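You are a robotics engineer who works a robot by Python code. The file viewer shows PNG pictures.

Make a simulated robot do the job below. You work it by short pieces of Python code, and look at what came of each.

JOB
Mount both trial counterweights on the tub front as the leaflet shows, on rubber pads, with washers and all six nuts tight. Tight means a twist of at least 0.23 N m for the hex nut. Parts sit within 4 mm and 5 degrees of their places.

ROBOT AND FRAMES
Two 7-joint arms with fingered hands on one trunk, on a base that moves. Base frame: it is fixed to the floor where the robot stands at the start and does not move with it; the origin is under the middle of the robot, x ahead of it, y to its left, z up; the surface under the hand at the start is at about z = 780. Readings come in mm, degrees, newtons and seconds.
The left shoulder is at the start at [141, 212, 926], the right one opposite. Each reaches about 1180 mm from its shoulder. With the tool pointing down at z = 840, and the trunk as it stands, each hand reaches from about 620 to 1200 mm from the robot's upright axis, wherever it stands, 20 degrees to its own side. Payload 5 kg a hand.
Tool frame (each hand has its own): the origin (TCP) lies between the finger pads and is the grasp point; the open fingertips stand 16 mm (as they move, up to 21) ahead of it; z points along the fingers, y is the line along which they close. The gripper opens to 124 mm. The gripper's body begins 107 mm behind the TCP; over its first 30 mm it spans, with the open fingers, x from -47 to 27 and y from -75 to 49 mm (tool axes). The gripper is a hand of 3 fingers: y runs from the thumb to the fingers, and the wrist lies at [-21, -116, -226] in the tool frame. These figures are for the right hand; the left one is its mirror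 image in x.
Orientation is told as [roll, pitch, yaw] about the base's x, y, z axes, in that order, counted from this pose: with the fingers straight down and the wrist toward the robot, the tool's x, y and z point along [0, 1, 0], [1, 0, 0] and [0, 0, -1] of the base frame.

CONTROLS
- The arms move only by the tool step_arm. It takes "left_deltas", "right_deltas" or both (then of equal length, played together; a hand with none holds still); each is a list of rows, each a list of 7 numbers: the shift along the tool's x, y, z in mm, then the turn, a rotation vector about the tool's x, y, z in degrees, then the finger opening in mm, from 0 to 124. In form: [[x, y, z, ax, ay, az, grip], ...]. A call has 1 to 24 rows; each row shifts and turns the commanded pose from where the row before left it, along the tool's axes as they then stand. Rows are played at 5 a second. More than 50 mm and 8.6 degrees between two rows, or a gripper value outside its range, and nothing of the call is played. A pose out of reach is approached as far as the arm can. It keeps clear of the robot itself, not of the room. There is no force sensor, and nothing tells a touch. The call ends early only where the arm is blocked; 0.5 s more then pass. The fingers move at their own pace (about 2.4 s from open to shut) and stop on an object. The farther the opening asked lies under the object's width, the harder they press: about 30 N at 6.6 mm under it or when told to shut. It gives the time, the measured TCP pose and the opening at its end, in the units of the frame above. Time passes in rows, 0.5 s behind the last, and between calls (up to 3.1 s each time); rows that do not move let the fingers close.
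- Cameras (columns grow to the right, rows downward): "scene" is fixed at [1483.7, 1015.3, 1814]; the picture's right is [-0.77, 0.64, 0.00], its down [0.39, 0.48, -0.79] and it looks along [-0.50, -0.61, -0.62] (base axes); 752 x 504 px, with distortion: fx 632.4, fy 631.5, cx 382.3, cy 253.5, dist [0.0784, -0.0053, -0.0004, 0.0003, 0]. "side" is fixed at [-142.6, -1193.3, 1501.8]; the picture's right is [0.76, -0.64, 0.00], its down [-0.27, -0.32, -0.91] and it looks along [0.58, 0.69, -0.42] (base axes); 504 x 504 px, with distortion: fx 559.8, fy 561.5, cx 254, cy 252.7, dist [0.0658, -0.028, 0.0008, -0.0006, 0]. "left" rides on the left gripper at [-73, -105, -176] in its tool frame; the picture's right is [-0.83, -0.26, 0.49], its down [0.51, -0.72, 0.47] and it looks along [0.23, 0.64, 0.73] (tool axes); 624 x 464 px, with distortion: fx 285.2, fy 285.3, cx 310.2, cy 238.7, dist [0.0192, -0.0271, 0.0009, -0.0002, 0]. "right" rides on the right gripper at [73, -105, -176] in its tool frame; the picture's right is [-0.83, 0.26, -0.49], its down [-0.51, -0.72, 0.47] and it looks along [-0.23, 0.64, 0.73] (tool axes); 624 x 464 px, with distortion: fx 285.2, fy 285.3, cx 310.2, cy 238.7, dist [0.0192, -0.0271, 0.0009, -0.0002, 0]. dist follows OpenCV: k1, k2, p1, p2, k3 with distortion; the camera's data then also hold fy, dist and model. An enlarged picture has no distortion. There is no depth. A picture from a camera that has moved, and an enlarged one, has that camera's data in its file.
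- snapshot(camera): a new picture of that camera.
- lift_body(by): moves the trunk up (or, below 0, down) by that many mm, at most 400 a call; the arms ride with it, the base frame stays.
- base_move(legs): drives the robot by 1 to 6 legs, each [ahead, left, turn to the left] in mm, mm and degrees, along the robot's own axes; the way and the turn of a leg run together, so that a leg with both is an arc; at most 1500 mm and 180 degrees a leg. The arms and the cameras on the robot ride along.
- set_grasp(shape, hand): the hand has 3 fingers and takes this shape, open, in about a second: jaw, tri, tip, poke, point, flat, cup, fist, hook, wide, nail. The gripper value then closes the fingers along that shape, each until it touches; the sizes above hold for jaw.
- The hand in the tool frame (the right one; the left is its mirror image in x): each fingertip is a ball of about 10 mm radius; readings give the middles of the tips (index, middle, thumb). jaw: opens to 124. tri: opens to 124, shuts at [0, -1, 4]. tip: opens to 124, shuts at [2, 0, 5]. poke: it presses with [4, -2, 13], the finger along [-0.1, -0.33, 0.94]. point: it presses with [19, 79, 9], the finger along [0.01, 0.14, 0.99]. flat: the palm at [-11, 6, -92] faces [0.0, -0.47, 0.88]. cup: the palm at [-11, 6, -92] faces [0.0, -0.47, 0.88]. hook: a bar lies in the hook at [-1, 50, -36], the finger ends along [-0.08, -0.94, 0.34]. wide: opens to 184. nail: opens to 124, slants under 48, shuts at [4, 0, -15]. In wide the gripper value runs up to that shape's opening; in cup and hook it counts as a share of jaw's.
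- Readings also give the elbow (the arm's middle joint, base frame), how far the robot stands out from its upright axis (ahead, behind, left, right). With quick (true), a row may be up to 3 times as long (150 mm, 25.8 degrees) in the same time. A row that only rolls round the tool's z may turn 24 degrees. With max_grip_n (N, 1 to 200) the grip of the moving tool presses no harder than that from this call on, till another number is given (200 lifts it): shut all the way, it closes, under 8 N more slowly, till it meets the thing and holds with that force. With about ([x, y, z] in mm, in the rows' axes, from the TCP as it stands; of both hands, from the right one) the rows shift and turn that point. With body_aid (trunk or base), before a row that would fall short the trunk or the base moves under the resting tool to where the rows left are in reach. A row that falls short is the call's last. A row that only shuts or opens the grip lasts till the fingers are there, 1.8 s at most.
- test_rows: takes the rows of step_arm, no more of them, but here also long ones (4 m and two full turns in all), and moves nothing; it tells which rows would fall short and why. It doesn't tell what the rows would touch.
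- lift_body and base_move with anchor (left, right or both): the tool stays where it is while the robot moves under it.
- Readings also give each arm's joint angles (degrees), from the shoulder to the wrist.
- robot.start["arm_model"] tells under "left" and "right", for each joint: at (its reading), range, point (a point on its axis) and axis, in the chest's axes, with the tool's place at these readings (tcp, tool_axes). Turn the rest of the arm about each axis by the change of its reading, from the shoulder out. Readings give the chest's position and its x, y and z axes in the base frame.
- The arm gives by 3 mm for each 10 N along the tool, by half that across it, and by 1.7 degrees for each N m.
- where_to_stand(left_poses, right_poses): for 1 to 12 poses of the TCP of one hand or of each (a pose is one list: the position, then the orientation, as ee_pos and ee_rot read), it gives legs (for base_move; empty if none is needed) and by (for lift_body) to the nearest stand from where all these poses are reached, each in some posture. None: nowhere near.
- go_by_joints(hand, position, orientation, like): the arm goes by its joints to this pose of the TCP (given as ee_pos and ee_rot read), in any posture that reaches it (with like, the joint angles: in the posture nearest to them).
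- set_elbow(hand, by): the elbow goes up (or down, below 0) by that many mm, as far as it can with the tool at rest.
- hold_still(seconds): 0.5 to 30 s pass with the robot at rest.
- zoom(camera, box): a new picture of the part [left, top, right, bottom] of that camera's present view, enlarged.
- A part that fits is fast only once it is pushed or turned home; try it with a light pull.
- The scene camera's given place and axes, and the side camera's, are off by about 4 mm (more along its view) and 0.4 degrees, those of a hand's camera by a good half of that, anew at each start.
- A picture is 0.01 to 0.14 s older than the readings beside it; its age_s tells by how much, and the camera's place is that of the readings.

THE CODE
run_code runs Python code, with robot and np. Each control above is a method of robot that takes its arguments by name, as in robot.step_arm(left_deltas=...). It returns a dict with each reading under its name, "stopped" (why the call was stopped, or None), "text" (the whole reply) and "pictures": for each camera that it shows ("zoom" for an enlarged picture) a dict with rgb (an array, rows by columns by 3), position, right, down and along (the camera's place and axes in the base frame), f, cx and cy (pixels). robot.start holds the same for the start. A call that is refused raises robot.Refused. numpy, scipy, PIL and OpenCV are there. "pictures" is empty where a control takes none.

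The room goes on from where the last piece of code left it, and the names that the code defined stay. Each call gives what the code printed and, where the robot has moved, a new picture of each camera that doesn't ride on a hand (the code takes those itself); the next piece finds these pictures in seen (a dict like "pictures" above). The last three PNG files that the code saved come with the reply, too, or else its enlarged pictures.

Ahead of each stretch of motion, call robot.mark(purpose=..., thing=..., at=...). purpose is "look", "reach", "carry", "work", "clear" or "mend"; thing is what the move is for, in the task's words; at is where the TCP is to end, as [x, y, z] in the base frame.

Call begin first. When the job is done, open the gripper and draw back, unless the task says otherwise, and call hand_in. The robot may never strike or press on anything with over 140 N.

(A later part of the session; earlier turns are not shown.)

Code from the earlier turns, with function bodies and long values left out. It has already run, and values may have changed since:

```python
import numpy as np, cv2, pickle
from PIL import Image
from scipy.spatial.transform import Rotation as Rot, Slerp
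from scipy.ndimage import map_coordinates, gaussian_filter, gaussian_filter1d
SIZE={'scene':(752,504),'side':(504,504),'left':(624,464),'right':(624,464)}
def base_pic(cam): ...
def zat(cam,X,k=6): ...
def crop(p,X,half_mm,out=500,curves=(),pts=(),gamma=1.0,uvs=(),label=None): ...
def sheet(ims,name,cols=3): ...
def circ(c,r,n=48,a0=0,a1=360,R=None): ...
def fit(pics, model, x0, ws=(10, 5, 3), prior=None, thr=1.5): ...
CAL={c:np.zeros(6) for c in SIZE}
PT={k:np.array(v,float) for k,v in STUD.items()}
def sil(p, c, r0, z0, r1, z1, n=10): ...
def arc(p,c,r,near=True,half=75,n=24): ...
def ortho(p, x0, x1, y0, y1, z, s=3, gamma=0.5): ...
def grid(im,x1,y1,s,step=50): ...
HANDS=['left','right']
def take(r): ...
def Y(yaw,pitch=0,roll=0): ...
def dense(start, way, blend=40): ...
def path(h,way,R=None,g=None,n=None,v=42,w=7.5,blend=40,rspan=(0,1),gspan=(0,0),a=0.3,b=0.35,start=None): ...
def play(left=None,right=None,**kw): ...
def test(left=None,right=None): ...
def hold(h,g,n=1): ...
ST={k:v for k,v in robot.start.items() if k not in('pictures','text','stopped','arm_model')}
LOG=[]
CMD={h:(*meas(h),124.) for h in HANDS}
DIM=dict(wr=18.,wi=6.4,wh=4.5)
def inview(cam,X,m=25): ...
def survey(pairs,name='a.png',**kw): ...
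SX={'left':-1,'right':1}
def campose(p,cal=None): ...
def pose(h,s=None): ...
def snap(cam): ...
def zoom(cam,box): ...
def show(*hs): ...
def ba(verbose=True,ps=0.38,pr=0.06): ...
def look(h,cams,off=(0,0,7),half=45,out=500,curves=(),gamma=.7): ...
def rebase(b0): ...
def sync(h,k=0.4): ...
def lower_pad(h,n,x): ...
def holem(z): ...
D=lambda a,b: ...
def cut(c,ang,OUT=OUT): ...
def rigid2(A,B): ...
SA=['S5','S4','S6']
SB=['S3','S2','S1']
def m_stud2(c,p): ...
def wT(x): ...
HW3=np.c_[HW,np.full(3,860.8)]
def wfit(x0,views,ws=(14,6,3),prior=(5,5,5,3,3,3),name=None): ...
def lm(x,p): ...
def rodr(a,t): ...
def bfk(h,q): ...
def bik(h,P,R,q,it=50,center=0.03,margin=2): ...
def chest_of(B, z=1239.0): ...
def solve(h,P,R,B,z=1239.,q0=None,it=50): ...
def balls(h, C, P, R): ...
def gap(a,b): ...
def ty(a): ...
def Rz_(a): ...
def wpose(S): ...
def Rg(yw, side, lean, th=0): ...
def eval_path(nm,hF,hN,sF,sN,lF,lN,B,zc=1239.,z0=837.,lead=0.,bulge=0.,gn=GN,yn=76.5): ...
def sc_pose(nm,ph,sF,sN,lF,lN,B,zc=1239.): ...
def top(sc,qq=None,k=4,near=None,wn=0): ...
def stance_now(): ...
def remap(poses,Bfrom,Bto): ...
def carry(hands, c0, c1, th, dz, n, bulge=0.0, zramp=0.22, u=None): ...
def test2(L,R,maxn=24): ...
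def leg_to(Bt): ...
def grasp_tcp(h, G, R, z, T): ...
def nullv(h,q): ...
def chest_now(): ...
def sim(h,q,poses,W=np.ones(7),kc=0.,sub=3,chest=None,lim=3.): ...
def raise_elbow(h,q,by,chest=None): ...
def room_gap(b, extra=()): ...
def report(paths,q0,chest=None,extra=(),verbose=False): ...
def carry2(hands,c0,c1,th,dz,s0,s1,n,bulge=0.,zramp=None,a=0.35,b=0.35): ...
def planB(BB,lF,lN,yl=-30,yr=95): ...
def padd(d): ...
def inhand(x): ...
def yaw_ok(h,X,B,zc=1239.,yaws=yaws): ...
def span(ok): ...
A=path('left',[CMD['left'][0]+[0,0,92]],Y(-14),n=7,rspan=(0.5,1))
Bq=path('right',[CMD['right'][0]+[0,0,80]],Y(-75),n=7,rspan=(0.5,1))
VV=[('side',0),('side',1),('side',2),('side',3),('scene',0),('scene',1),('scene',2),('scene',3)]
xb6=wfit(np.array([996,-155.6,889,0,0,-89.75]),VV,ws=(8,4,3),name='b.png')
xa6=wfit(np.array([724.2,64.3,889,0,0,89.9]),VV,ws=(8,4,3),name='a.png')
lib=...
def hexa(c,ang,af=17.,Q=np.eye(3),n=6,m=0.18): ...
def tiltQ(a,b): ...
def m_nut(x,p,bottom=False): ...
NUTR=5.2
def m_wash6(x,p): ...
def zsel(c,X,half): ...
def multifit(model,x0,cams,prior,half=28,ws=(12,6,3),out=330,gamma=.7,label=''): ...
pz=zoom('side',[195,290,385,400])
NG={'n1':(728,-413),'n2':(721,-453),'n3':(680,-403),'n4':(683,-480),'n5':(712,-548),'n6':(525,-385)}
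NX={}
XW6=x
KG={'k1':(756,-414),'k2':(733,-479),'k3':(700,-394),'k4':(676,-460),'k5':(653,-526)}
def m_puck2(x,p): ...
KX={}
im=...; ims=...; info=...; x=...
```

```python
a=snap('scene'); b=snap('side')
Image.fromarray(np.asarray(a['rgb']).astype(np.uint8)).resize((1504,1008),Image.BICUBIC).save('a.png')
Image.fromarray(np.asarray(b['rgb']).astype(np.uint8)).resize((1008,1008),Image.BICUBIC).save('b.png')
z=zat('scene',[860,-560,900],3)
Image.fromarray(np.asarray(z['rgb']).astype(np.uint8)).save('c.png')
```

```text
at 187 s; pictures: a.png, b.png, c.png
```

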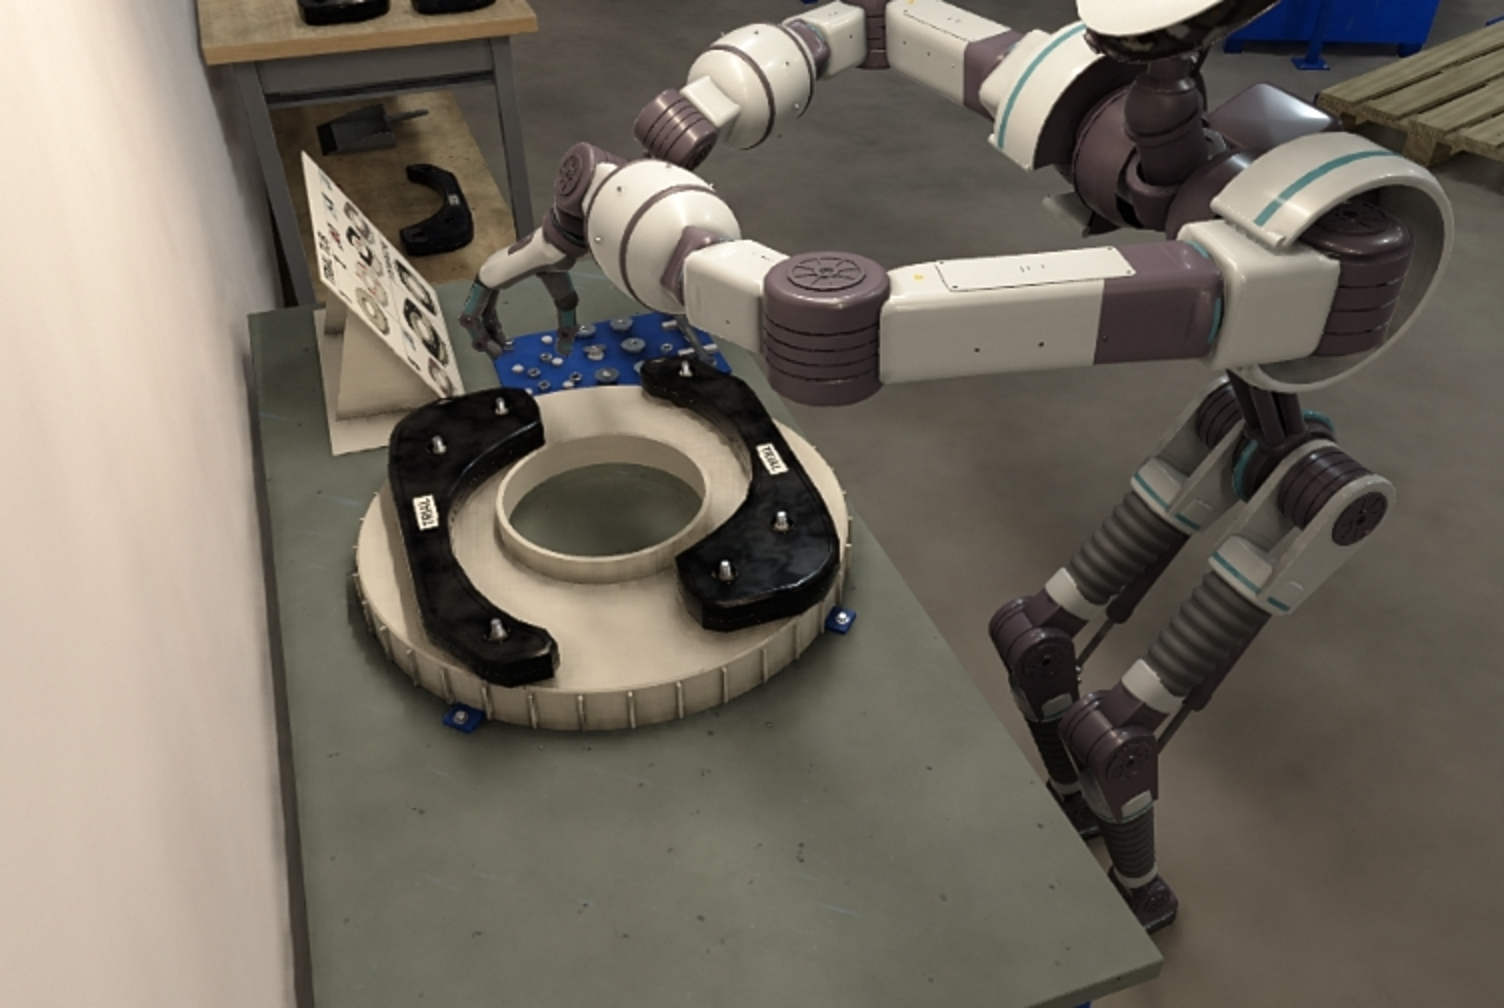

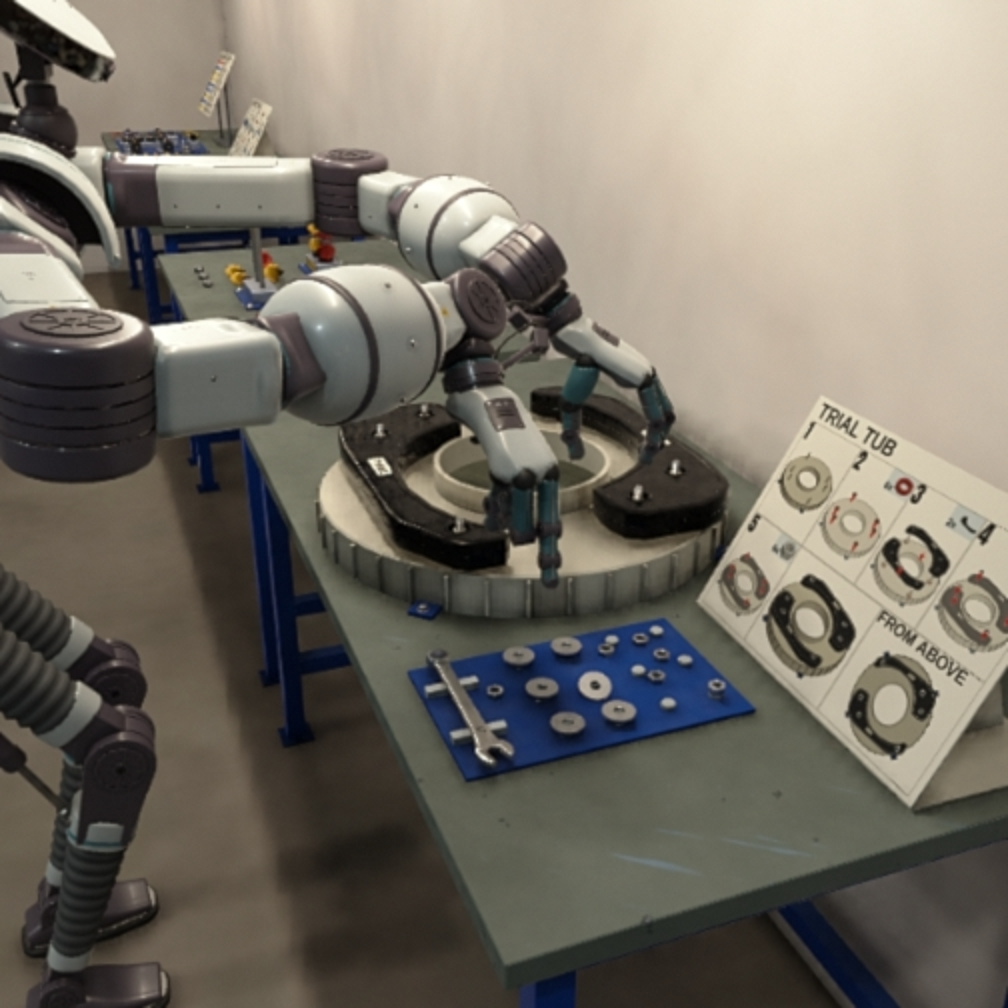

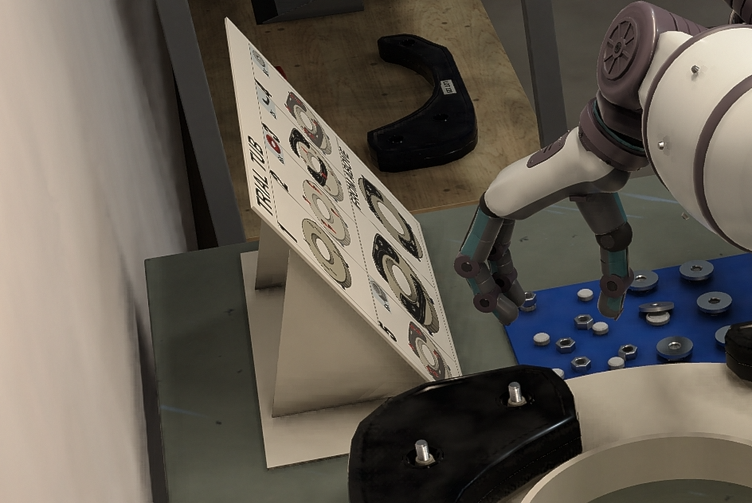

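```python
show(); print(ST.keys()); print({k:v for k,v in PT.items() if k[0] in 'Sw'}); print(DIM,SX,CAL)
print(LOG[-1]['text'])
```

```text
left p [ 818.6 -266.1  966.2] rpy [ -0.1   0.  -44.8] dp [0.06 0.23 0.1 ] dr [ 0.01 -0.   -0.01] g 65.6 tips [[-8.7, 42.2, 4.9], [15.5, 41.5, 4.9], [-0.1, -43.8, 2.9]] q [117, -8, -94, 73, 58, -67, 63] elb [794.0, 268.0, 1222.0]
right p [ 563.7 -381.9  955.5] rpy [   0.1   -0.1 -106.1] dp [0.16 0.14 0.39] dr [-0.01 -0.01  0.01] g 118.2 tips [[0.2, 71.2, 3.0], [-12.9, -4.4, -56.8], [-0.8, -72.3, 2.0]] q [75, 88, -53, 123, 54, -105, 118] elb [141.0, -349.0, 1213.0]
stop 67 t 187.0 chest [300.4, 324.9, 1238.2] base [247.1, 341.8, -18.9]
dict_keys(['t', 'left_ee_pos', 'left_ee_rot', 'left_grip_width', 'left_shape', 'left_fingertips', 'left_joint angles', 'left_elbow', 'right_ee_pos', 'right_ee_rot', 'right_grip_width', 'right_shape', 'right_fingertips', 'right_joint angles', 'right_elbow', 'trunk travel left (down, up)', 'robot x, y, heading', 'stands out', 'chest position', 'chest axes', "left joints allow a turn about the tool's z of", "right joints allow a turn about the tool's z of"])
{'S1': array([1088.12,   96.89,  902.55]), 'S2': array([ 976.16, -240.1 ,  902.54]), 'S3': array([ 872.3 , -267.28,  902.54]), 'S4': array([743.82, 148.85, 902.53]), 'S5': array([847.75, 175.93, 902.54]), 'w1': array([ 644.56, -372.75,  799.4 ]), 'w2': array([ 587.92, -352.83,  799.39]), 'w3': array([ 564.7 , -418.9 ,  799.39]), 'w4': array([ 598.18, -504.77,  799.37]), 'w5': array([ 541.59, -484.89,  799.38]), 'S6': array([ 631.99, -188.14,  902.55])}
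{'wr': np.float64(17.97721151704816), 'wi': np.float64(6.339156352680473), 'wh': np.float64(4.125333761091896)} {'left': -1, 'right': 1} {'scene': array([ 2.75,  2.76,  0.03,  0.04, -0.1 ,  0.05]), 'side': array([-0.89,  1.74,  4.86,  0.25,  0.27,  0.13]), 'left': array([-0.46, -0.16,  0.76,  0.05,  0.12, -0.1 ]), 'right': array([ 0.12, -1.38, -2.99, -0.05, -0.  , -0.21])}
t: 187.0
left_ee_pos: [818.1, -266.8, 966.1]
left_ee_rot: [-0.2, 0.0, -44.8]
left_grip_width: 65.6
left_shape: jaw
left_fingertips: [[-8.7, 42.2, 4.9], [15.5, 41.5, 4.9], [-0.1, -43.8, 2.9]]
left_joint angles: [117.0, -8.1, -93.7, 73.4, 57.5, -67.0, 63.4]
left_elbow: [793.9, 267.5, 1222.4]
right_ee_pos: [563.6, -381.5, 955.0]
right_ee_rot: [0.1, 0.0, -106.1]
right_grip_width: 118.2
right_shape: nail
right_fingertips: [[0.2, 71.2, 3.0], [-12.9, -4.4, -56.8], [-0.8, -72.3, 2.0]]
right_joint angles: [75.2, 87.8, -52.9, 122.6, 53.6, -105.1, 118.5]
right_elbow: [140.7, -349.2, 1213.2]
trunk travel left (down, up): [-424.0, 139.0]
robot x, y, heading: [247.1, 341.8, -18.9]
stands out: [825.0, 262.0, 287.0, 769.0]
chest position: [300.4, 324.9, 1238.2]
chest axes: [[0.8363, -0.2853, -0.4682], [0.3227, 0.9465, -0.0003], [0.4432, -0.1508, 0.8836]]
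at 187 s; pictures: none, as the robot has not moved
```

```python
PT['w6']=np.array(XW6[:3]); MAT=787.5
WST={n:PT[n][:2].copy() for n in ['w1','w2','w3','w4','w5']}; WST['w6']=PT['w3'][:2]+(PT['w1'][:2]-PT['w2'][:2])
ONMAT={'w1','w2','w3','w4','w5','w6','n1','n2','n3','n4','n5','n6'}
print({k:np.round(v,1) for k,v in KX.items()},{k:np.round(v,1) for k,v in NX.items()},XW6,WST['w6'])
def mat_things(skip,on=None):
    on=ONMAT if on is None else on; L=[]
    for n in on:
        if n!=skip: L.append((n,(PT[n] if n[0]=='w' else np.array(NX[n]))[:2],18 if n[0]=='w' else 9.8))
    for n,c in WST.items():
        if n!=skip: L.append(('s'+n,c,12))
    for n,c in KX.items():
        if not(skip=='n5' and np.linalg.norm(np.array(c)[:2]-NX['n5'][:2])<5): L.append((n,np.array(c)[:2],8))
    for t in np.linspace(0,1,20): L.append(('span',np.array([520,-285])*(1-t)+np.array([455,-470])*t,12))
    return L
def tip_clear(n,c,yaw,g,on=None):
    d=np.array([np.cos(np.radians(yaw)),np.sin(np.radians(yaw))]); best=(1e9,'')
    for s in(1,-1):
        for r in (g/2+10,g/2+4):
            for m,X,rr in mat_things(n,on): best=min(best,(round(float(np.linalg.norm(c[:2]+s*r*d-X)-rr-10),1),m))
    return best
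on=set(ONMAT)
for n in ['w3','w2','w1','w5','w4','w6']:
    print(n,[(y,tip_clear(n,PT[n],y,47,on)) for y in (-110,-95,-85,-75,-65,-55,-45,-28)]); on.discard(n)
print({k:np.round(v,1) for k,v in PT.items() if k[0]=='n'})
```

```text
{'k1': array([ 757.7, -412.5,  795.2,    7.9,    5.9]), 'k2': array([ 734.5, -478.4,  795.4,    8. ,    6. ]), 'k3': array([ 701.1, -392.5,  795.5,    8. ,    6.9]), 'k4': array([ 677.9, -458.5,  795.3,    8. ,    6.1]), 'k5': array([ 654.8, -524.5,  795.4,    7.9,    6.2])} {'n1': array([ 728.8, -413.4,  795.5,   -0.3,   -0.1,   -0. ]), 'n2': array([ 722.1, -453. ,  795.6,   -0.8,   -0.5,   -0. ]), 'n3': array([ 680.8, -402.9,  795.5,   12.7,   -0.1,   -0.1]), 'n4': array([ 684.4, -480.1,  795.6,   -9.9,   -0.3,   -0. ]), 'n5': array([ 711.3, -544.6,  803.6,   10.8,   -1. ,   -0.1]), 'n6': array([ 525.7, -384.6,  795.7,   19.5,    0. ,   -0. ])} [ 613.84 -452.74  797.52   19.17  -10.13] [ 621.35 -438.82]
w3 [(-110, (8.4, 'w5')), (-95, (10.4, 'w5')), (-85, (13.7, 'w5')), (-75, (10.6, 'n6')), (-65, (5.3, 'n6')), (-55, (1.1, 'n6')), (-45, (-1.2, 'n6')), (-28, (-1.3, 'w6'))]
w2 [(-110, (14.5, 'sw3')), (-95, (16.5, 'sw3')), (-85, (19.9, 'sw3')), (-75, (21.6, 'w1')), (-65, (15.7, 'w1')), (-55, (10.2, 'w1')), (-45, (5.2, 'w1')), (-28, (-0.6, 'w1'))]
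w1 [(-110, (14.5, 'sw6')), (-95, (16.5, 'sw6')), (-85, (13.6, 'n3')), (-75, (7.8, 'n3')), (-65, (2.2, 'n3')), (-55, (-2.6, 'n3')), (-45, (-5.7, 'n3')), (-28, (-3.9, 'n3'))]
w5 [(-110, (14.4, 'sw3')), (-95, (16.4, 'sw3')), (-85, (19.7, 'sw3')), (-75, (21.5, 'w4')), (-65, (15.7, 'w4')), (-55, (10.1, 'w4')), (-45, (5.1, 'w4')), (-28, (-0.7, 'w4'))]
w4 [(-110, (-7.0, 'w6')), (-95, (-5.4, 'w6')), (-85, (-1.7, 'w6')), (-75, (3.3, 'w6')), (-65, (8.9, 'w6')), (-55, (14.7, 'w6')), (-45, (11.1, 'sw5')), (-28, (5.3, 'sw5'))]
w6 [(-110, (-1.0, 'sw4')), (-95, (0.6, 'sw4')), (-85, (4.3, 'sw4')), (-75, (9.3, 'sw4')), (-65, (13.2, 'sw3')), (-55, (8.6, 'sw3')), (-45, (5.4, 'sw3')), (-28, (4.7, 'sw3'))]
{}
at 187 s; pictures: none, as the robot has not moved
```

```python
open('lib10.py','w').write('''
H='right'; WOFF=np.array([3.2,-0.5,0.]); ZW=783.6
def wash_pose(n):
    if n=='w6':
        Q=tiltQ(XW6[3],XW6[4]); ax=np.degrees(np.arctan2(XW6[4],XW6[3])); R=Q@Y(ax)
        return np.array(XW6[:3])-R@np.array([3.2,-0.5,-15.5+1.0]),R
    R=Y(WYAW[n]); t=PT[n]-R@WOFF; t[2]=ZW; return t,R
def to_part(t,R,st,g=47,zc=930,N=None,pre=26,via=()):
    p=st[0]; u=t-R[:,2]*pre; way=[*via,[u[0],u[1],min(zc,max(p[2],zc))-20],u]; bl=[60]*len(via)+[80]
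    if p[2]<zc-5: way=[[p[0],p[1],zc]]+way; bl=[25]+bl
    a=path(H,way,R,g,blend=bl,rspan=(0.12,0.8),gspan=(0,0),start=st,n=N,a=0.25,b=0.3,v=47)
    return a+path(H,[t],start=a[-1],v=11,a=0.0,b=0.6)
def to_hover(n,yaw,st,inh,hov,zc=932,N=None,via=()):
    R=Y(yaw); t=PT[n]+[0,0,hov]-R@inh; p=st[0]; u=p-st[1][:,2]*22
    a=path(H,[u],v=8.5,a=0.45,b=0.0,start=st)
    return a+path(H,[[u[0],u[1],zc],*via,[t[0],t[1],zc+6],t],R,blend=[70]+[80]*len(via)+[30],rspan=(0.2,0.9),start=a[-1],n=N,a=0.15,b=0.38,v=47)
''')
exec(open('lib10.py').read())
WYAW=dict(w3=-85,w2=-75,w1=-88,w5=-75,w4=-57)
SYAW=dict(S6=-60,S3=-50,S2=-45,S1=-25,S5=-25,S4=-30)
SEQ=[('w3','S6'),('w2','S3'),('w1','S2'),('w5','S4'),('w4','S5'),('w6','S1')]
q=np.array(ST['right_joint angles']); st=CMD[H]
for w,s in SEQ:
    t,R=wash_pose(w); a=to_part(t,R,st); print(w,len(a),t.round(1),report({H:a},{H:q})); q=sim(H,q,a)[-1][0]; 
    b=to_hover(s,SYAW[s],a[-1],np.array([3.2,-0.5,-15.8]),14); print(s,len(b),b[-1][0].round(1),report({H:b},{H:q}),sim(H,q,b)[-1][1][3].round()); q=sim(H,q,b)[-1][0]
    st=(b[-1][0]-[0,0,18],b[-1][1],47)
lp=path('left',[[860,0,985],[935,600,975],[935,600,900]][:2],Y(-10),66,blend=150,v=48)
t,R=wash_pose('w3'); a=to_part(t,R,CMD[H])
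print(len(lp),report(padd({'left':lp,'right':a}),{h:np.array(ST[h+'_joint angles']) for h in HANDS}))
print(test(left=lp,right=a))
```

```text
w3 9 [ 561.6 -419.7  783.6]  | right margin 11 (j6) room 104 dq 7.9 err 0.0 end [64, 88, -64, 115, 37, -74, 110]
S6 14 [ 629.5 -190.2  900.7]  | right margin 4 (j4) room 106 dq 4.3 err 0.0 end [71, 79, -57, 139, 38, -93, 99] [ 189. -352. 1156.]
w2 11 [ 585.  -354.1  783.6]  | right margin 4 (j4) room 78 dq 4.4 err 0.0 end [63, 86, -63, 121, 33, -75, 107]
S3 16 [ 870.2 -269.7  900.7]  | right margin 17 (j4) room 80 dq 5.7 err 0.0 end [83, 57, -56, 104, 38, -85, 71] [ 358. -324. 1080.]
w1 13 [ 641.4 -373.4  783.6]  | right margin 19 (j6) room 50 dq 6.9 err 0.0 end [64, 76, -57, 113, 36, -88, 110]
S2 17 [ 974.2 -242.7  900.7]  | right margin 17 (j6) room 52 dq 6.3 err 0.0 end [88, 45, -58, 90, 36, -82, 63] [ 452. -285. 1067.]
w5 20 [ 538.6 -486.2  783.6]  | right margin 29 (j4) room 109 dq 5.5 err 0.0 end [62, 93, -65, 109, 39, -57, 98]
S4 25 [742.7 145.8 900.7]  | right margin -11 (j6) room 28 dq 21.2 err 13.7 end [38, -6, -28, 137, -26, -116, 21] [375. 147. 767.]
w4 24 [ 595.8 -506.9  783.6]  | right margin 0 (j6) room 21 dq 8.1 err 5.7 end [48, 11, 47, 101, 0, -86, -12]
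S5 27 [846.8 172.8 900.7]  | right margin 3 (j6) room 0 dq 5.0 err 0.0 end [41, -19, -22, 123, -30, -105, 10] [433. 236. 802.]
w6 24 [ 615.4 -450.9  782.9]  | right margin -4 (j2) room -9 dq 17.3 err 1.5 end [94, 4, 98, 92, -28, -103, -79]
S1 27 [1087.2   93.8  900.7]  | right margin 2 (j2) room -37 dq 20.8 err 0.0 end [67, -20, -6, 84, -24, -89, 12] [595. 180. 902.]
24  | left margin 9 (j4) room 217 dq 6.2 err 0.0 end [121, 95, -97, 130, 59, -62, 52] | right margin 11 (j6) room 104 dq 7.9 err 0.0 end [64, 88, -64, 115, 37, -74, 110] | gap 21
every row is in reach
left fingertips at the last pose, as now bent (base frame): [[974.0, 584.0, 969.0], [978.0, 608.0, 969.0], [891.0, 607.0, 971.0]]
right fingertips at the last pose, as now bent (base frame): [[568.0, -491.0, 780.0], [548.0, -417.0, 840.0], [555.0, -347.0, 781.0]]
at 187 s; pictures: scene, side
```

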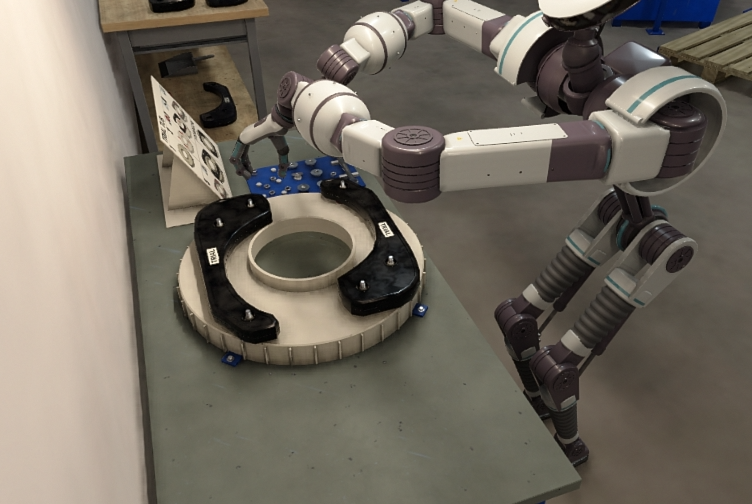

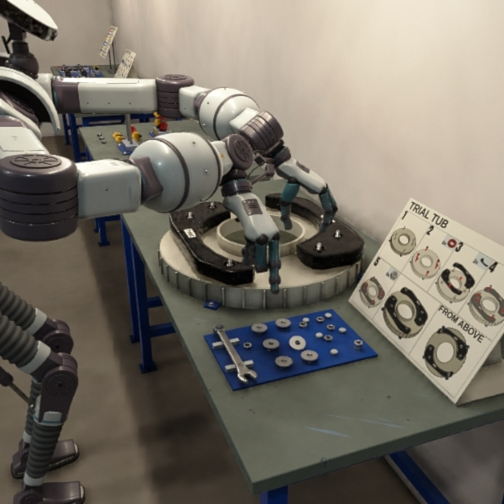

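```python
q=np.array(ST['right_joint angles']); t,R=wash_pose('w3'); a=to_part(t,R,CMD[H]); q3=sim(H,q,a)[-1][0]
print(sim(H,q,a)[-1][1][[1,3,5]].round())
print(gap(*[balls(h,np.array([o[1] for o in sim(h,np.array(ST[h+'_joint angles']),ps)]),np.array([p[0] for p in ps]),np.array([p[1] for p in ps])) for h,ps in padd({'left':lp,'right':a}).items()]).round())
for up_ in (0,80,160):
    qq=raise_elbow(H,q3,up_); print('elbow up',up_,qq.round())
    for s in ('S4','S5','S1'):
        for yw in (-110,-85,-60,-30,0,30):
            b=to_hover(s,yw,a[-1],np.array([3.2,-0.5,-15.8]),14); o=sim(H,qq,b)
            print(s,yw,len(b),report({H:b},{H:qq}),o[-1][1][3].round())
```

```text
[[ 249.  119. 1229.]
 [ 133. -346. 1201.]
 [ 530. -306. 1009.]]
[ 21.  53.  91. 135. 178. 215. 254. 294. 333. 372. 410. 450. 490. 531. 572. 613. 654. 694. 730. 762. 772. 772. 772. 772.]
elbow up 0 [ 64.  88. -64. 115.  37. -74. 110.]
S4 -110 24  | right margin -2 (j7) room 106 dq 34.1 err 39.6 end [158, -8, -144, 116, 122, -64, 174] [ 635.   83. 1512.]
S4 -85 23  | right margin 1 (j6) room 106 dq 22.7 err 0.7 end [120, 21, -106, 124, 76, -113, 169] [ 637. -163. 1232.]
S4 -60 23  | right margin 3 (j6) room 106 dq 17.8 err 0.0 end [117, 26, -104, 132, 59, -111, 146] [ 611. -195. 1210.]
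S4 -30 23  | right margin -11 (j6) room 28 dq 30.6 err 11.7 end [39, -3, -30, 137, -23, -118, 25] [381. 118. 768.]
S4 0 25  | right margin -5 (j6) room 30 dq 40.8 err 14.0 end [33, -20, -12, 139, -13, -110, -19] [376. 256. 787.]
S4 30 32  | right margin 3 (j4) room 75 dq 7.0 err 6.2 end [70, 43, -53, 135, 50, -79, 25] [ 400. -257.  971.]
S5 -110 25  | right margin 2 (j7) room 106 dq 31.4 err 19.7 end [151, -9, -141, 100, 121, -74, 169] [ 667.   79. 1461.]
S5 -85 25  | right margin 3 (j6) room 106 dq 20.5 err 0.0 end [120, 14, -105, 108, 75, -110, 159] [ 668. -115. 1237.]
S5 -60 25  | right margin 3 (j6) room 106 dq 14.6 err 0.0 end [113, 21, -98, 116, 55, -111, 134] [ 639. -156. 1181.]
S5 -30 25  | right margin 3 (j6) room 48 dq 6.2 err 0.0 end [87, 26, -72, 123, 29, -109, 88] [ 558. -177. 1013.]
S5 0 25  | right margin 6 (j4) room 79 dq 6.2 err 0.0 end [86, 33, -69, 124, 36, -88, 60] [ 516. -219. 1017.]
S5 30 32  | right margin 7 (j4) room 96 dq 5.7 err 0.0 end [86, 37, -67, 120, 53, -71, 27] [ 493. -243. 1030.]
S1 -110 27  | right margin 3 (j6) room 106 dq 15.1 err 0.0 end [116, -2, -102, 49, 73, -109, 140] [ 716.   14. 1202.]
S1 -85 27  | right margin 3 (j6) room 106 dq 10.3 err 0.0 end [110, 6, -90, 65, 53, -107, 122] [ 694.  -47. 1164.]
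S1 -60 27  | right margin 3 (j6) room 106 dq 7.1 err 0.0 end [100, 11, -75, 76, 33, -102, 96] [ 660.  -86. 1090.]
S1 -30 27  | right margin 11 (j6) room 90 dq 7.0 err 0.0 end [95, 18, -69, 84, 32, -87, 68] [ 624. -128. 1060.]
S1 0 27  | right margin 19 (j6) room 88 dq 6.9 err 0.0 end [94, 22, -67, 84, 44, -71, 38] [ 601. -159. 1059.]
S1 30 32  | right margin 19 (j4) room 96 dq 8.0 err 0.0 end [95, 23, -65, 77, 66, -63, -1] [ 601. -164. 1067.]
elbow up 80 [ 141.   87. -143.  115.   38.  -72.  112.]
S4 -110 24  | right margin -1 (j3) room 106 dq 37.3 err 38.4 end [163, -15, -149, 117, 129, -57, 170] [ 621.  145. 1530.]
S4 -85 23  | right margin 1 (j6) room 106 dq 8.3 err 0.7 end [120, 21, -106, 124, 76, -113, 169] [ 637. -163. 1233.]
S4 -60 23  | right margin 3 (j4) room 106 dq 6.8 err 0.0 end [131, 21, -117, 132, 66, -98, 153] [ 628. -162. 1316.]
S4 -30 23  | right margin -9 (j6) room 21 dq 34.1 err 12.7 end [66, 27, -56, 137, 15, -121, 73] [ 462. -152.  895.]
S4 0 25  | right margin -3 (j6) room 19 dq 27.2 err 15.7 end [41, 5, -24, 139, 6, -112, 11] [375.  45. 772.]
S4 30 32  | right margin 3 (j4) room 106 dq 8.8 err 6.2 end [116, 50, -104, 135, 51, -52, 48] [ 453. -315. 1209.]
S5 -110 25  | right margin 2 (j7) room 106 dq 20.8 err 12.2 end [150, -8, -141, 100, 120, -74, 169] [ 668.   74. 1458.]
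S5 -85 25  | right margin 3 (j3) room 106 dq 7.5 err 0.0 end [129, 12, -114, 108, 81, -101, 161] [ 673.  -93. 1303.]
S5 -60 25  | right margin 3 (j3) room 106 dq 6.2 err 0.0 end [130, 15, -116, 116, 68, -94, 143] [ 655. -121. 1316.]
S5 -30 25  | right margin 3 (j3) room 106 dq 5.7 err 0.0 end [132, 22, -119, 123, 54, -79, 121] [ 622. -166. 1327.]
S5 0 25  | right margin 3 (j3) room 106 dq 5.1 err 0.0 end [134, 29, -122, 124, 46, -58, 95] [ 582. -211. 1331.]
S5 30 32  | right margin 3 (j3) room 106 dq 5.5 err 0.0 end [137, 32, -126, 120, 55, -34, 60] [ 557. -231. 1344.]
S1 -110 27  | right margin 3 (j3) room 106 dq 8.4 err 0.0 end [121, -4, -115, 49, 87, -102, 141] [ 720.   27. 1242.]
S1 -85 27  | right margin 3 (j3) room 106 dq 6.9 err 0.0 end [124, 3, -116, 65, 78, -92, 128] [ 705.  -25. 1267.]
S1 -60 27  | right margin 3 (j3) room 106 dq 6.2 err 0.0 end [127, 9, -117, 76, 69, -80, 114] [ 685.  -72. 1285.]
S1 -30 27  | right margin 3 (j3) room 106 dq 6.2 err 0.0 end [128, 15, -119, 84, 63, -61, 93] [ 658. -123. 1298.]
S1 0 27  | right margin 3 (j3) room 106 dq 7.3 err 0.0 end [130, 20, -121, 84, 70, -40, 62] [ 636. -153. 1305.]
S1 30 32  | right margin 3 (j3) room 106 dq 14.0 err 0.0 end [126, 22, -117, 77, 102, -32, 3] [ 629. -169. 1279.]
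elbow up 160 [ 141.   87. -143.  115.   38.  -72.  112.]
S4 -110 24  | right margin -1 (j3) room 106 dq 37.3 err 38.4 end [163, -15, -149, 117, 129, -57, 170] [ 621.  145. 1530.]
S4 -85 23  | right margin 1 (j6) room 106 dq 8.3 err 0.7 end [120, 21, -106, 124, 76, -113, 169] [ 637. -163. 1233.]
S4 -60 23  | right margin 3 (j4) room 106 dq 6.8 err 0.0 end [131, 21, -117, 132, 66, -98, 153] [ 628. -162. 1316.]
S4 -30 23  | right margin -9 (j6) room 21 dq 34.1 err 12.7 end [66, 27, -56, 137, 15, -121, 73] [ 462. -152.  895.]
S4 0 25  | right margin -3 (j6) room 19 dq 27.2 err 15.7 end [41, 5, -24, 139, 6, -112, 11] [375.  45. 772.]
S4 30 32  | right margin 3 (j4) room 106 dq 8.8 err 6.2 end [116, 50, -104, 135, 51, -52, 48] [ 453. -315. 1209.]
S5 -110 25  | right margin 2 (j7) room 106 dq 20.8 err 12.2 end [150, -8, -141, 100, 120, -74, 169] [ 668.   74. 1458.]
S5 -85 25  | right margin 3 (j3) room 106 dq 7.5 err 0.0 end [129, 12, -114, 108, 81, -101, 161] [ 673.  -93. 1303.]
S5 -60 25  | right margin 3 (j3) room 106 dq 6.2 err 0.0 end [130, 15, -116, 116, 68, -94, 143] [ 655. -121. 1316.]
S5 -30 25  | right margin 3 (j3) room 106 dq 5.7 err 0.0 end [132, 22, -119, 123, 54, -79, 121] [ 622. -166. 1327.]
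S5 0 25  | right margin 3 (j3) room 106 dq 5.1 err 0.0 end [134, 29, -122, 124, 46, -58, 95] [ 582. -211. 1331.]
S5 30 32  | right margin 3 (j3) room 106 dq 5.5 err 0.0 end [137, 32, -126, 120, 55, -34, 60] [ 557. -231. 1344.]
S1 -110 27  | right margin 3 (j3) room 106 dq 8.4 err 0.0 end [121, -4, -115, 49, 87, -102, 141] [ 720.   27. 1242.]
S1 -85 27  | right margin 3 (j3) room 106 dq 6.9 err 0.0 end [124, 3, -116, 65, 78, -92, 128] [ 705.  -25. 1267.]
S1 -60 27  | right margin 3 (j3) room 106 dq 6.2 err 0.0 end [127, 9, -117, 76, 69, -80, 114] [ 685.  -72. 1285.]
S1 -30 27  | right margin 3 (j3) room 106 dq 6.2 err 0.0 end [128, 15, -119, 84, 63, -61, 93] [ 658. -123. 1298.]
S1 0 27  | right margin 3 (j3) room 106 dq 7.3 err 0.0 end [130, 20, -121, 84, 70, -40, 62] [ 636. -153. 1305.]
S1 30 32  | right margin 3 (j3) room 106 dq 14.0 err 0.0 end [126, 22, -117, 77, 102, -32, 3] [ 629. -169. 1279.]
at 187 s; pictures: none, as the robot has not moved
```

```python
def simround(SEQ,SYAW,up_=0):
    q=np.array(ST['right_joint angles']); st=CMD[H]
    for i,(w,s) in enumerate(SEQ):
        t,R=wash_pose(w); a=to_part(t,R,st); print(w,len(a),report({H:a},{H:q})); q=sim(H,q,a)[-1][0]
        if i==0 and up_: q=raise_elbow(H,q,up_)
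        b=to_hover(s,SYAW[s],a[-1],np.array([3.2,-0.5,-15.8]),14); print('  ',s,len(b),report({H:b},{H:q}),sim(H,q,b)[-1][1][3].round()); q=sim(H,q,b)[-1][0]
        st=(b[-1][0]-[0,0,18],b[-1][1],47)
SYAW=dict(S6=-85,S3=-65,S2=-60,S1=-35,S5=-55,S4=-68)
simround([('w3','S6'),('w2','S3'),('w1','S2'),('w5','S4'),('w4','S5'),('w6','S1')],SYAW)
```

```text
w3 9  | right margin 11 (j6) room 104 dq 7.9 err 0.0 end [64, 88, -64, 115, 37, -74, 110]
   S6 14  | right margin 3 (j6) room 106 dq 17.2 err 0.0 end [88, 73, -73, 136, 45, -110, 124] [ 254. -354. 1150.]
w2 11  | right margin 4 (j6) room 78 dq 8.0 err 0.0 end [79, 87, -81, 121, 33, -74, 108]
   S3 16  | right margin 17 (j4) room 80 dq 5.5 err 0.0 end [95, 56, -72, 102, 40, -91, 89] [ 386. -329. 1124.]
w1 13  | right margin 19 (j6) room 50 dq 4.5 err 0.0 end [80, 78, -76, 113, 38, -85, 113]
   S2 17  | right margin 18 (j6) room 52 dq 4.9 err 0.0 end [98, 45, -72, 88, 39, -88, 82] [ 476. -288. 1114.]
w5 20  | right margin 25 (j6) room 130 dq 5.0 err 0.0 end [80, 93, -82, 109, 39, -58, 97]
   S4 25  | right margin 3 (j6) room 168 dq 13.9 err 0.0 end [119, 24, -106, 129, 65, -111, 154] [ 623. -181. 1229.]
w4 24  | right margin 3 (j6) room 158 dq 7.5 err 0.0 end [125, 89, -125, 101, 43, -46, 76]
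   S5 27  | right margin 11 (j4) room 164 dq 6.2 err 0.0 end [121, 20, -107, 117, 59, -101, 135] [ 643. -154. 1246.]
w6 24  | right margin 9 (j4) room 145 dq 16.7 err 0.0 end [126, 91, -128, 92, 118, -21, -6]
   S1 27  | right margin 18 (j3) room 148 dq 11.7 err 0.0 end [122, 17, -109, 83, 58, -70, 93] [ 657. -132. 1254.]
at 187 s; pictures: none, as the robot has not moved
```

```python
SYAW['S6']=-70
lp=path('left',[[870,20,985],[930,580,975]],Y(-75),66,blend=150,v=48)
t,R=wash_pose('w3'); a=to_part(t,R,CMD[H],N=17)
print(len(lp),len(a),report(padd({'left':lp,'right':a}),{h:np.array(ST[h+'_joint angles']) for h in HANDS}))
print(np.array([p[0] for p in a]).round())
tx_=test(left=lp,right=a); print(tx_)
```

```text
24 20  | left margin 15 (j2) room 217 dq 9.7 err 0.0 end [119, 91, -95, 114, 112, -57, -41] | right margin 10 (j6) room 104 dq 3.0 err 0.0 end [64, 88, -64, 115, 37, -74, 110] | gap 12
[[ 564. -383.  953.]
 [ 563. -387.  949.]
 [ 563. -392.  941.]
 [ 563. -398.  932.]
 [ 562. -403.  922.]
 [ 562. -407.  911.]
 [ 562. -410.  901.]
 [ 562. -413.  890.]
 [ 562. -416.  879.]
 [ 562. -417.  868.]
 [ 562. -419.  856.]
 [ 562. -419.  845.]
 [ 562. -420.  834.]
 [ 562. -420.  824.]
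 [ 562. -420.  816.]
 [ 562. -420.  811.]
 [ 562. -420.  810.]
 [ 562. -420.  799.]
 [ 562. -420.  788.]
 [ 562. -420.  784.]]
every row is in reach
left fingertips at the last pose, as now bent (base frame): [[932.0, 537.0, 969.0], [956.0, 543.0, 969.0], [918.0, 622.0, 971.0]]
right fingertips at the last pose, as now bent (base frame): [[568.0, -491.0, 780.0], [548.0, -417.0, 840.0], [555.0, -347.0, 781.0]]
at 187 s; pictures: scene, side
```

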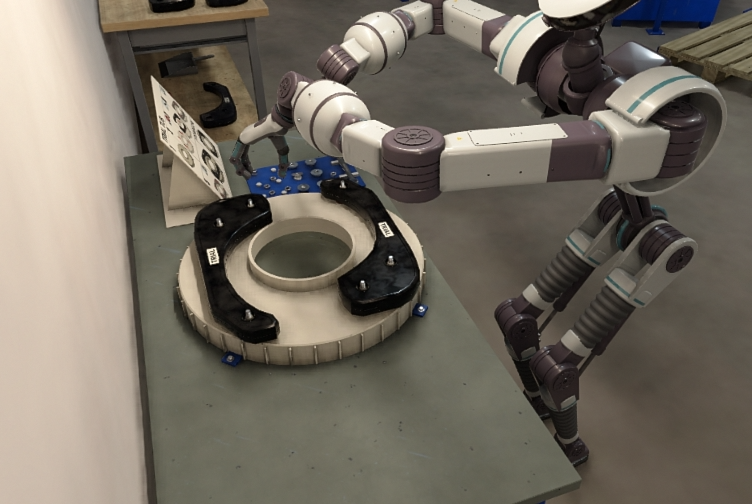

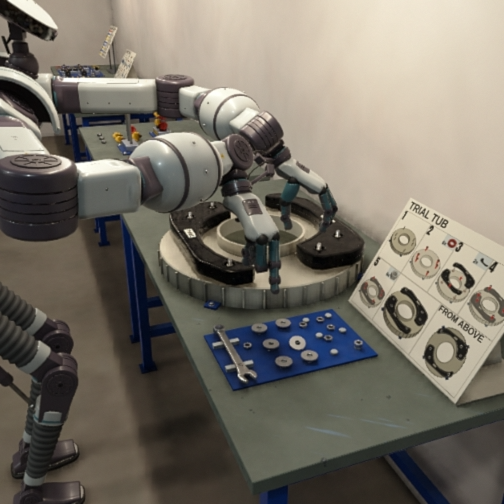

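```python
open('lib10.py','a').write('''
def flow(h,way,R=None,g=None,start=None,blend=40,vs=6,ks=0.7,ve=3,ke=0.42,v=47,w=7.8,rspan=(0,1),gspan=(0,0),slow0=0,slow1=0,vslow=8.5):
    # one flowing path: the step per row grows from vs and shrinks to ve; slow0/slow1: mm at the ends that go at vslow at most
    p0,Ra,g0=start or CMD[h]; R=Ra if R is None else R; g=g0 if g is None else g
    pts,s=dense(p0,way,blend); L=s[-1]; r=Rot.from_matrix(R@Ra.T).as_rotvec(); ang=np.degrees(np.linalg.norm(r))
    x=np.linspace(0,L,2001); u=x/max(L,1e-9)
    V=np.minimum(v,np.minimum(np.minimum(vs+ks*x,vslow+ks*np.maximum(0,x-slow0) if slow0 else 1e9),np.minimum(ve+ke*(L-x),vslow+ke*np.maximum(0,L-x-slow1) if slow1 else 1e9)))
    f=np.clip((u-rspan[0])/(rspan[1]-rspan[0]),0,1); f=0.5*f+0.5*f*f*(3-2*f)
    dt=np.maximum(np.diff(x)/V[:-1],np.diff(f)*ang/w); dt=np.maximum(dt,gaussian_filter1d(dt,40,mode='nearest')*(np.diff(f)>0)); T=np.r_[0,np.cumsum(dt)]; n=max(1,int(np.ceil(T[-1])))
    xi=np.interp(np.arange(1,n+1)/n*T[-1],T,x); P=np.stack([np.interp(xi,s,pts[:,i]) for i in range(3)],1); fi=np.interp(xi,x,f)
    k=np.clip((xi/max(L,1e-9)-gspan[0])/max(gspan[1]-gspan[0],1e-6),0,1)
    return [(P[i],Rot.from_rotvec(r*fi[i]).as_matrix()@Ra,g0+(g-g0)*k[i]) for i in range(n)]
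def to_part(t,R,st,g=47,zc=930,pre=30,via=(),v=47,gspan=(0,0),**kw):
    p=st[0]; u=t-R[:,2]*pre; way=[*via,[u[0],u[1],min(zc,max(p[2],zc))-15],u,t]; bl=[60]*len(via)+[85,10]
    if p[2]<zc-5: way=[[p[0],p[1],zc]]+way; bl=[22]+bl
    return flow(H,way,R,g,start=st,blend=bl,rspan=(0.1,0.8),gspan=gspan,ve=4,ke=0.45,v=v,**kw)
def to_hover(n,yaw,st,inh,hov,zc=932,via=(),R=None):
    R=Y(yaw) if R is None else R; t=PT[n]+[0,0,hov]-R@inh; p=st[0]; u=p-st[1][:,2]*24
    return flow(H,[u,[u[0],u[1],zc],*via,[t[0],t[1],zc+4],t],R,start=st,blend=[8,75]+[80]*len(via)+[28],rspan=(0.22,0.88),vs=5,slow0=16,ve=5,ke=0.5)
''')
exec(open('lib10.py').read())
lp=flow('left',[[870,20,985],[930,580,975]],Y(-75),66,blend=150,v=49,vs=14,ks=0.9,ve=12,ke=0.6,rspan=(0.25,1))
t,R=wash_pose('w3'); a=hold(H,47,2); a=a+to_part(t,R,a[-1],v=20)
print(len(lp),len(a),report(padd({'left':lp,'right':a}),{h:np.array(ST[h+'_joint angles']) for h in HANDS}))
print(np.array([p[0][2] for p in a]).round())
tx_=test(left=lp,right=a); print(tx_)
if 'every row' in tx_ and len(lp)<=24:
    robot.mark(purpose='reach',thing='washer',at=[float(v) for v in t])
    play(left=lp,right=a,max_grip_n=5); show()
    P,R=pose(H); print('washer in tool',(PT['w3']-P)@R)
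    sheet(look(H,['right','side','scene'],off=(3,0,-15),half=50,curves=[circ(PT['w3'],18)]),'a.png')
```

```text
20 14  | left margin 17 (j2) room 218 dq 11.6 err 0.0 end [120, 91, -96, 114, 112, -57, -41] | right margin 9 (j6) room 104 dq 4.8 err 0.0 end [64, 88, -64, 115, 37, -74, 110] | gap 25
[955. 955. 949. 936. 920. 902. 883. 864. 844. 825. 808. 796. 788. 784.]
every row is in reach
left fingertips at the last pose, as now bent (base frame): [[931.0, 537.0, 970.0], [956.0, 543.0, 970.0], [918.0, 622.0, 972.0]]
right fingertips at the last pose, as now bent (base frame): [[568.0, -491.0, 780.0], [548.0, -417.0, 840.0], [555.0, -347.0, 781.0]]
left p [928.2 579.1 975.1] rpy [ -0.2   0.2 -74.7] dp [-1.83 -0.86  0.14] dr [0.12 0.23 0.3 ] g 65.7 tips [[-8.7, 42.2, 4.9], [15.5, 41.5, 4.9], [-0.1, -43.8, 2.9]] q [114, 91, -90, 114, 112, -56, -40] elb [568.0, 967.0, 1230.0]
right p [ 561.4 -419.7  783.5] rpy [ -0.4   0.  -85.1] dp [-0.18 -0.05 -0.11] dr [ 0.    0.39 -0.07] g 47.5 tips [[3.0, 32.4, -14.7], [-12.9, -4.4, -56.8], [3.2, -33.7, -16.1]] q [62, 88, -63, 115, 37, -74, 109] elb [132.0, -345.0, 1200.0]
stop 68 t 192.0 chest [300.0, 324.8, 1240.4] base [247.1, 342.0, -18.9]
washer in tool [  3.27  -0.55 -15.92]
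at 192 s; pictures: scene, side, a.png
```

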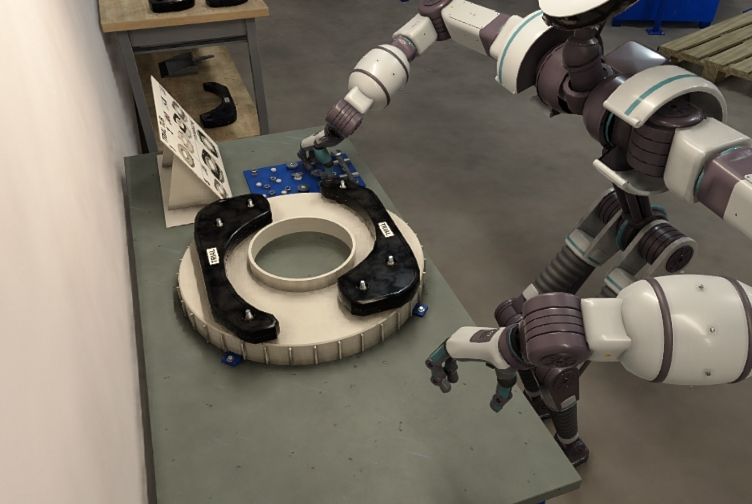

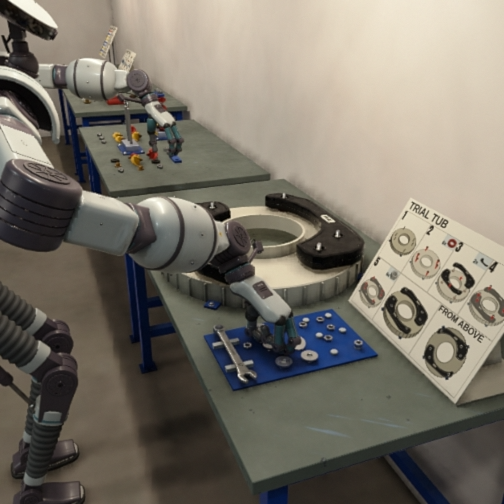

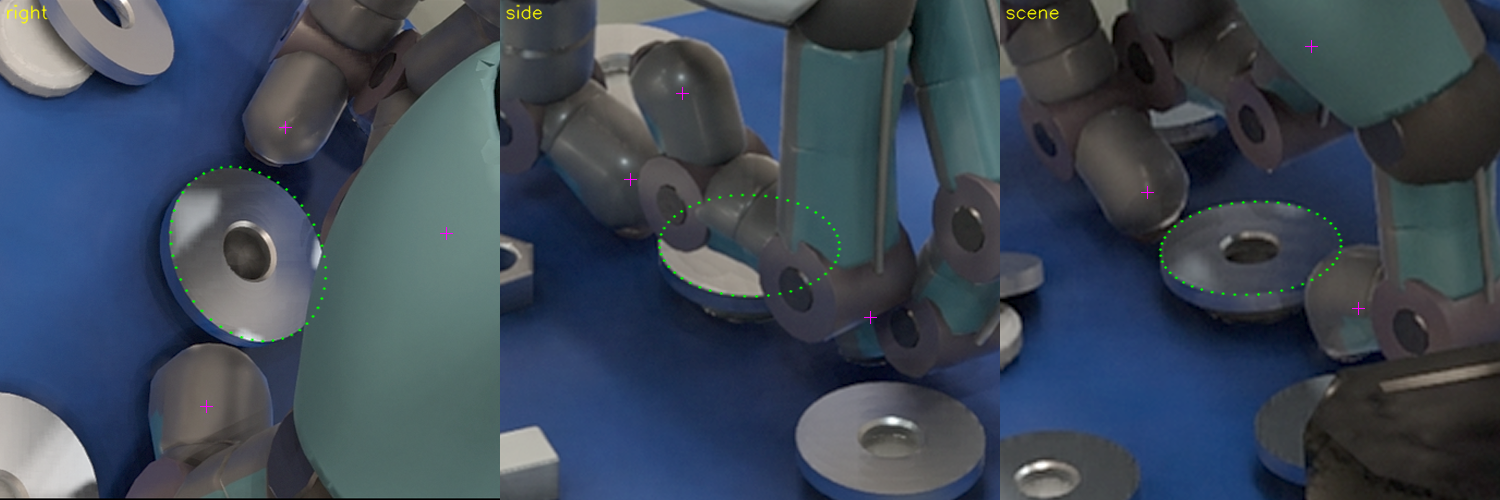

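```python
open('lib10.py','a').write('''
def washfit(cams,x0=None,prior=(2,2,2,5,5),ws=(14,6,3),half=30,out=400,quiet=False):
    P,R=pose(H)
    if x0 is None: x0=np.r_[P+R@np.array([3.2,-0.5,-15.8]),0,0]
    x,info,ims=multifit(m_wash6,np.array(x0,float),cams,prior,half=half,ws=ws,out=out)
    if not quiet: print('washer',x,'in tool',(x[:3]-P)@R,info['inl'],info['n'])
    return x,(x[:3]-P)@R,ims
''')
exec(open('lib10.py').read())
play(right=hold(H,0,3),max_grip_n=5); show(H)
x,inh,ims=washfit(['right','scene','side'],out=500); sheet(ims,'a.png'); print(PT['w3'])
```

```text
right p [ 562.1 -419.8  783.5] rpy [ -0.3   0.1 -85. ] dp [ 0.51 -0.16 -0.14] dr [ 0.05  0.31 -0.02] g 28.3 tips [[5.6, 23.5, -15.1], [-13.5, -4.6, -68.8], [3.2, -26.5, -17.7]] q [62, 88, -63, 115, 37, -74, 109] elb [132.0, -345.0, 1200.0]
stop 69 t 194.5 chest [300.0, 324.9, 1240.4] base [247.1, 342.0, -18.9]
washer [ 565.61 -418.35  799.27   -0.83   -0.07] in tool [  3.57  -1.2  -15.82] 155 214
[ 564.7  -418.9   799.39]
at 194 s; pictures: scene, side, a.png
```

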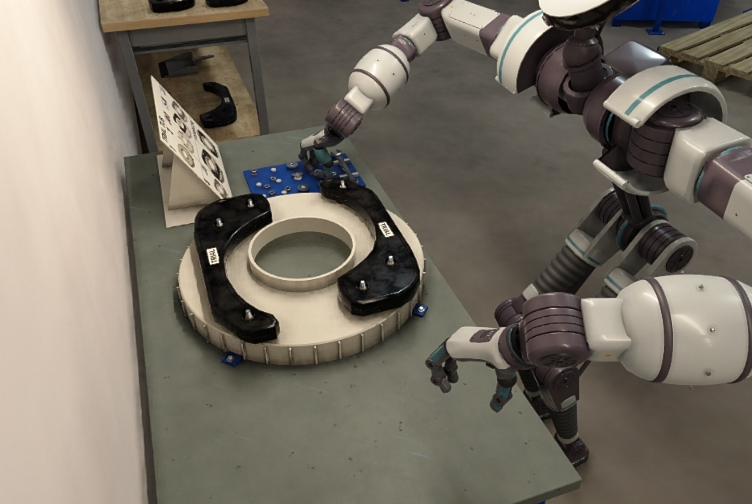

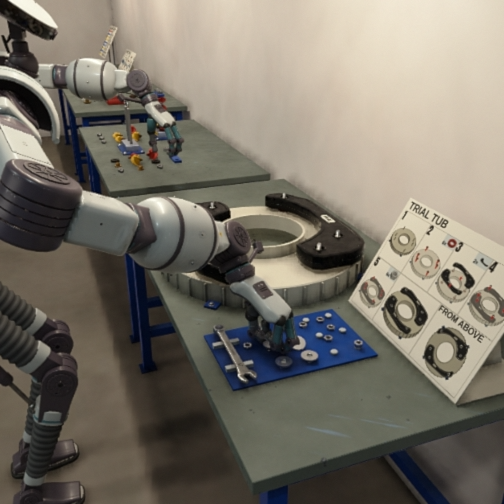

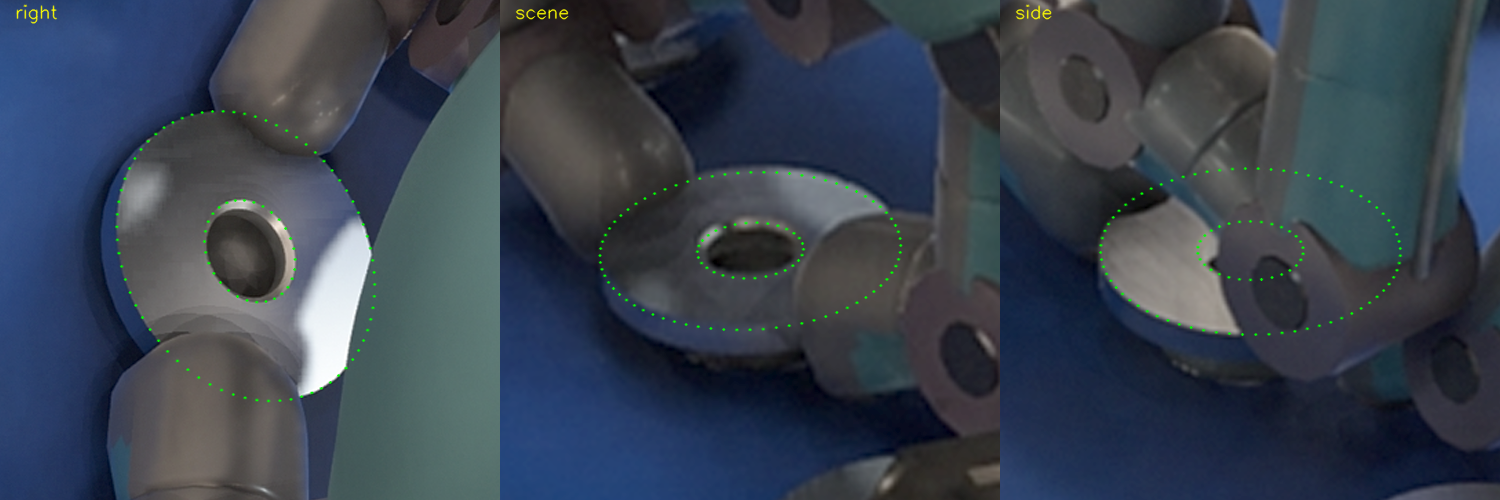

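```python
b=to_hover('S6',SYAW['S6'],CMD[H],inh,12)
print(len(b),np.array([p[0] for p in b]).round().tolist(),report({H:b},{H:np.array(ST['right_joint angles'])}))
robot.mark(purpose='carry',thing='washer',at=[float(v) for v in b[-1][0]-[0,0,15]])
play(right=b); show(H); ONMAT.discard('w3')
x,inh,ims=washfit(['right','scene','side','left'],out=500); sheet(ims,'a.png',4); print(PT['S6'],PT['S6']-x[:3])
```

```text
14 [[562.0, -420.0, 791.0], [562.0, -420.0, 799.0], [562.0, -420.0, 811.0], [562.0, -420.0, 834.0], [562.0, -419.0, 877.0], [567.0, -400.0, 918.0], [580.0, -358.0, 933.0], [593.0, -313.0, 934.0], [606.0, -268.0, 935.0], [618.0, -226.0, 935.0], [626.0, -199.0, 931.0], [629.0, -191.0, 916.0], [629.0, -190.0, 905.0], [629.0, -190.0, 899.0]]  | right margin 5 (j4) room 109 dq 5.3 err 0.0 end [70, 75, -56, 138, 39, -102, 107]
right p [ 628.9 -191.2  899.2] rpy [  0.1   0.  -69.9] dp [-0.12 -0.69  0.45] dr [ 0.04 -0.09  0.09] g 27.7 tips [[5.3, 22.0, -15.4], [-13.5, -4.6, -68.8], [3.2, -26.5, -17.7]] q [70, 76, -56, 138, 38, -102, 107] elb [209.0, -350.0, 1136.0]
stop 70 t 197.7 chest [300.4, 324.2, 1241.1] base [247.2, 342.0, -18.9]
washer [ 631.61 -188.18  913.14   -5.91   -2.24] in tool [  3.58  -1.89 -13.95] 175 246
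[ 631.99 -188.14  902.55] [  0.38   0.05 -10.59]
at 198 s; pictures: scene, side, a.png
```

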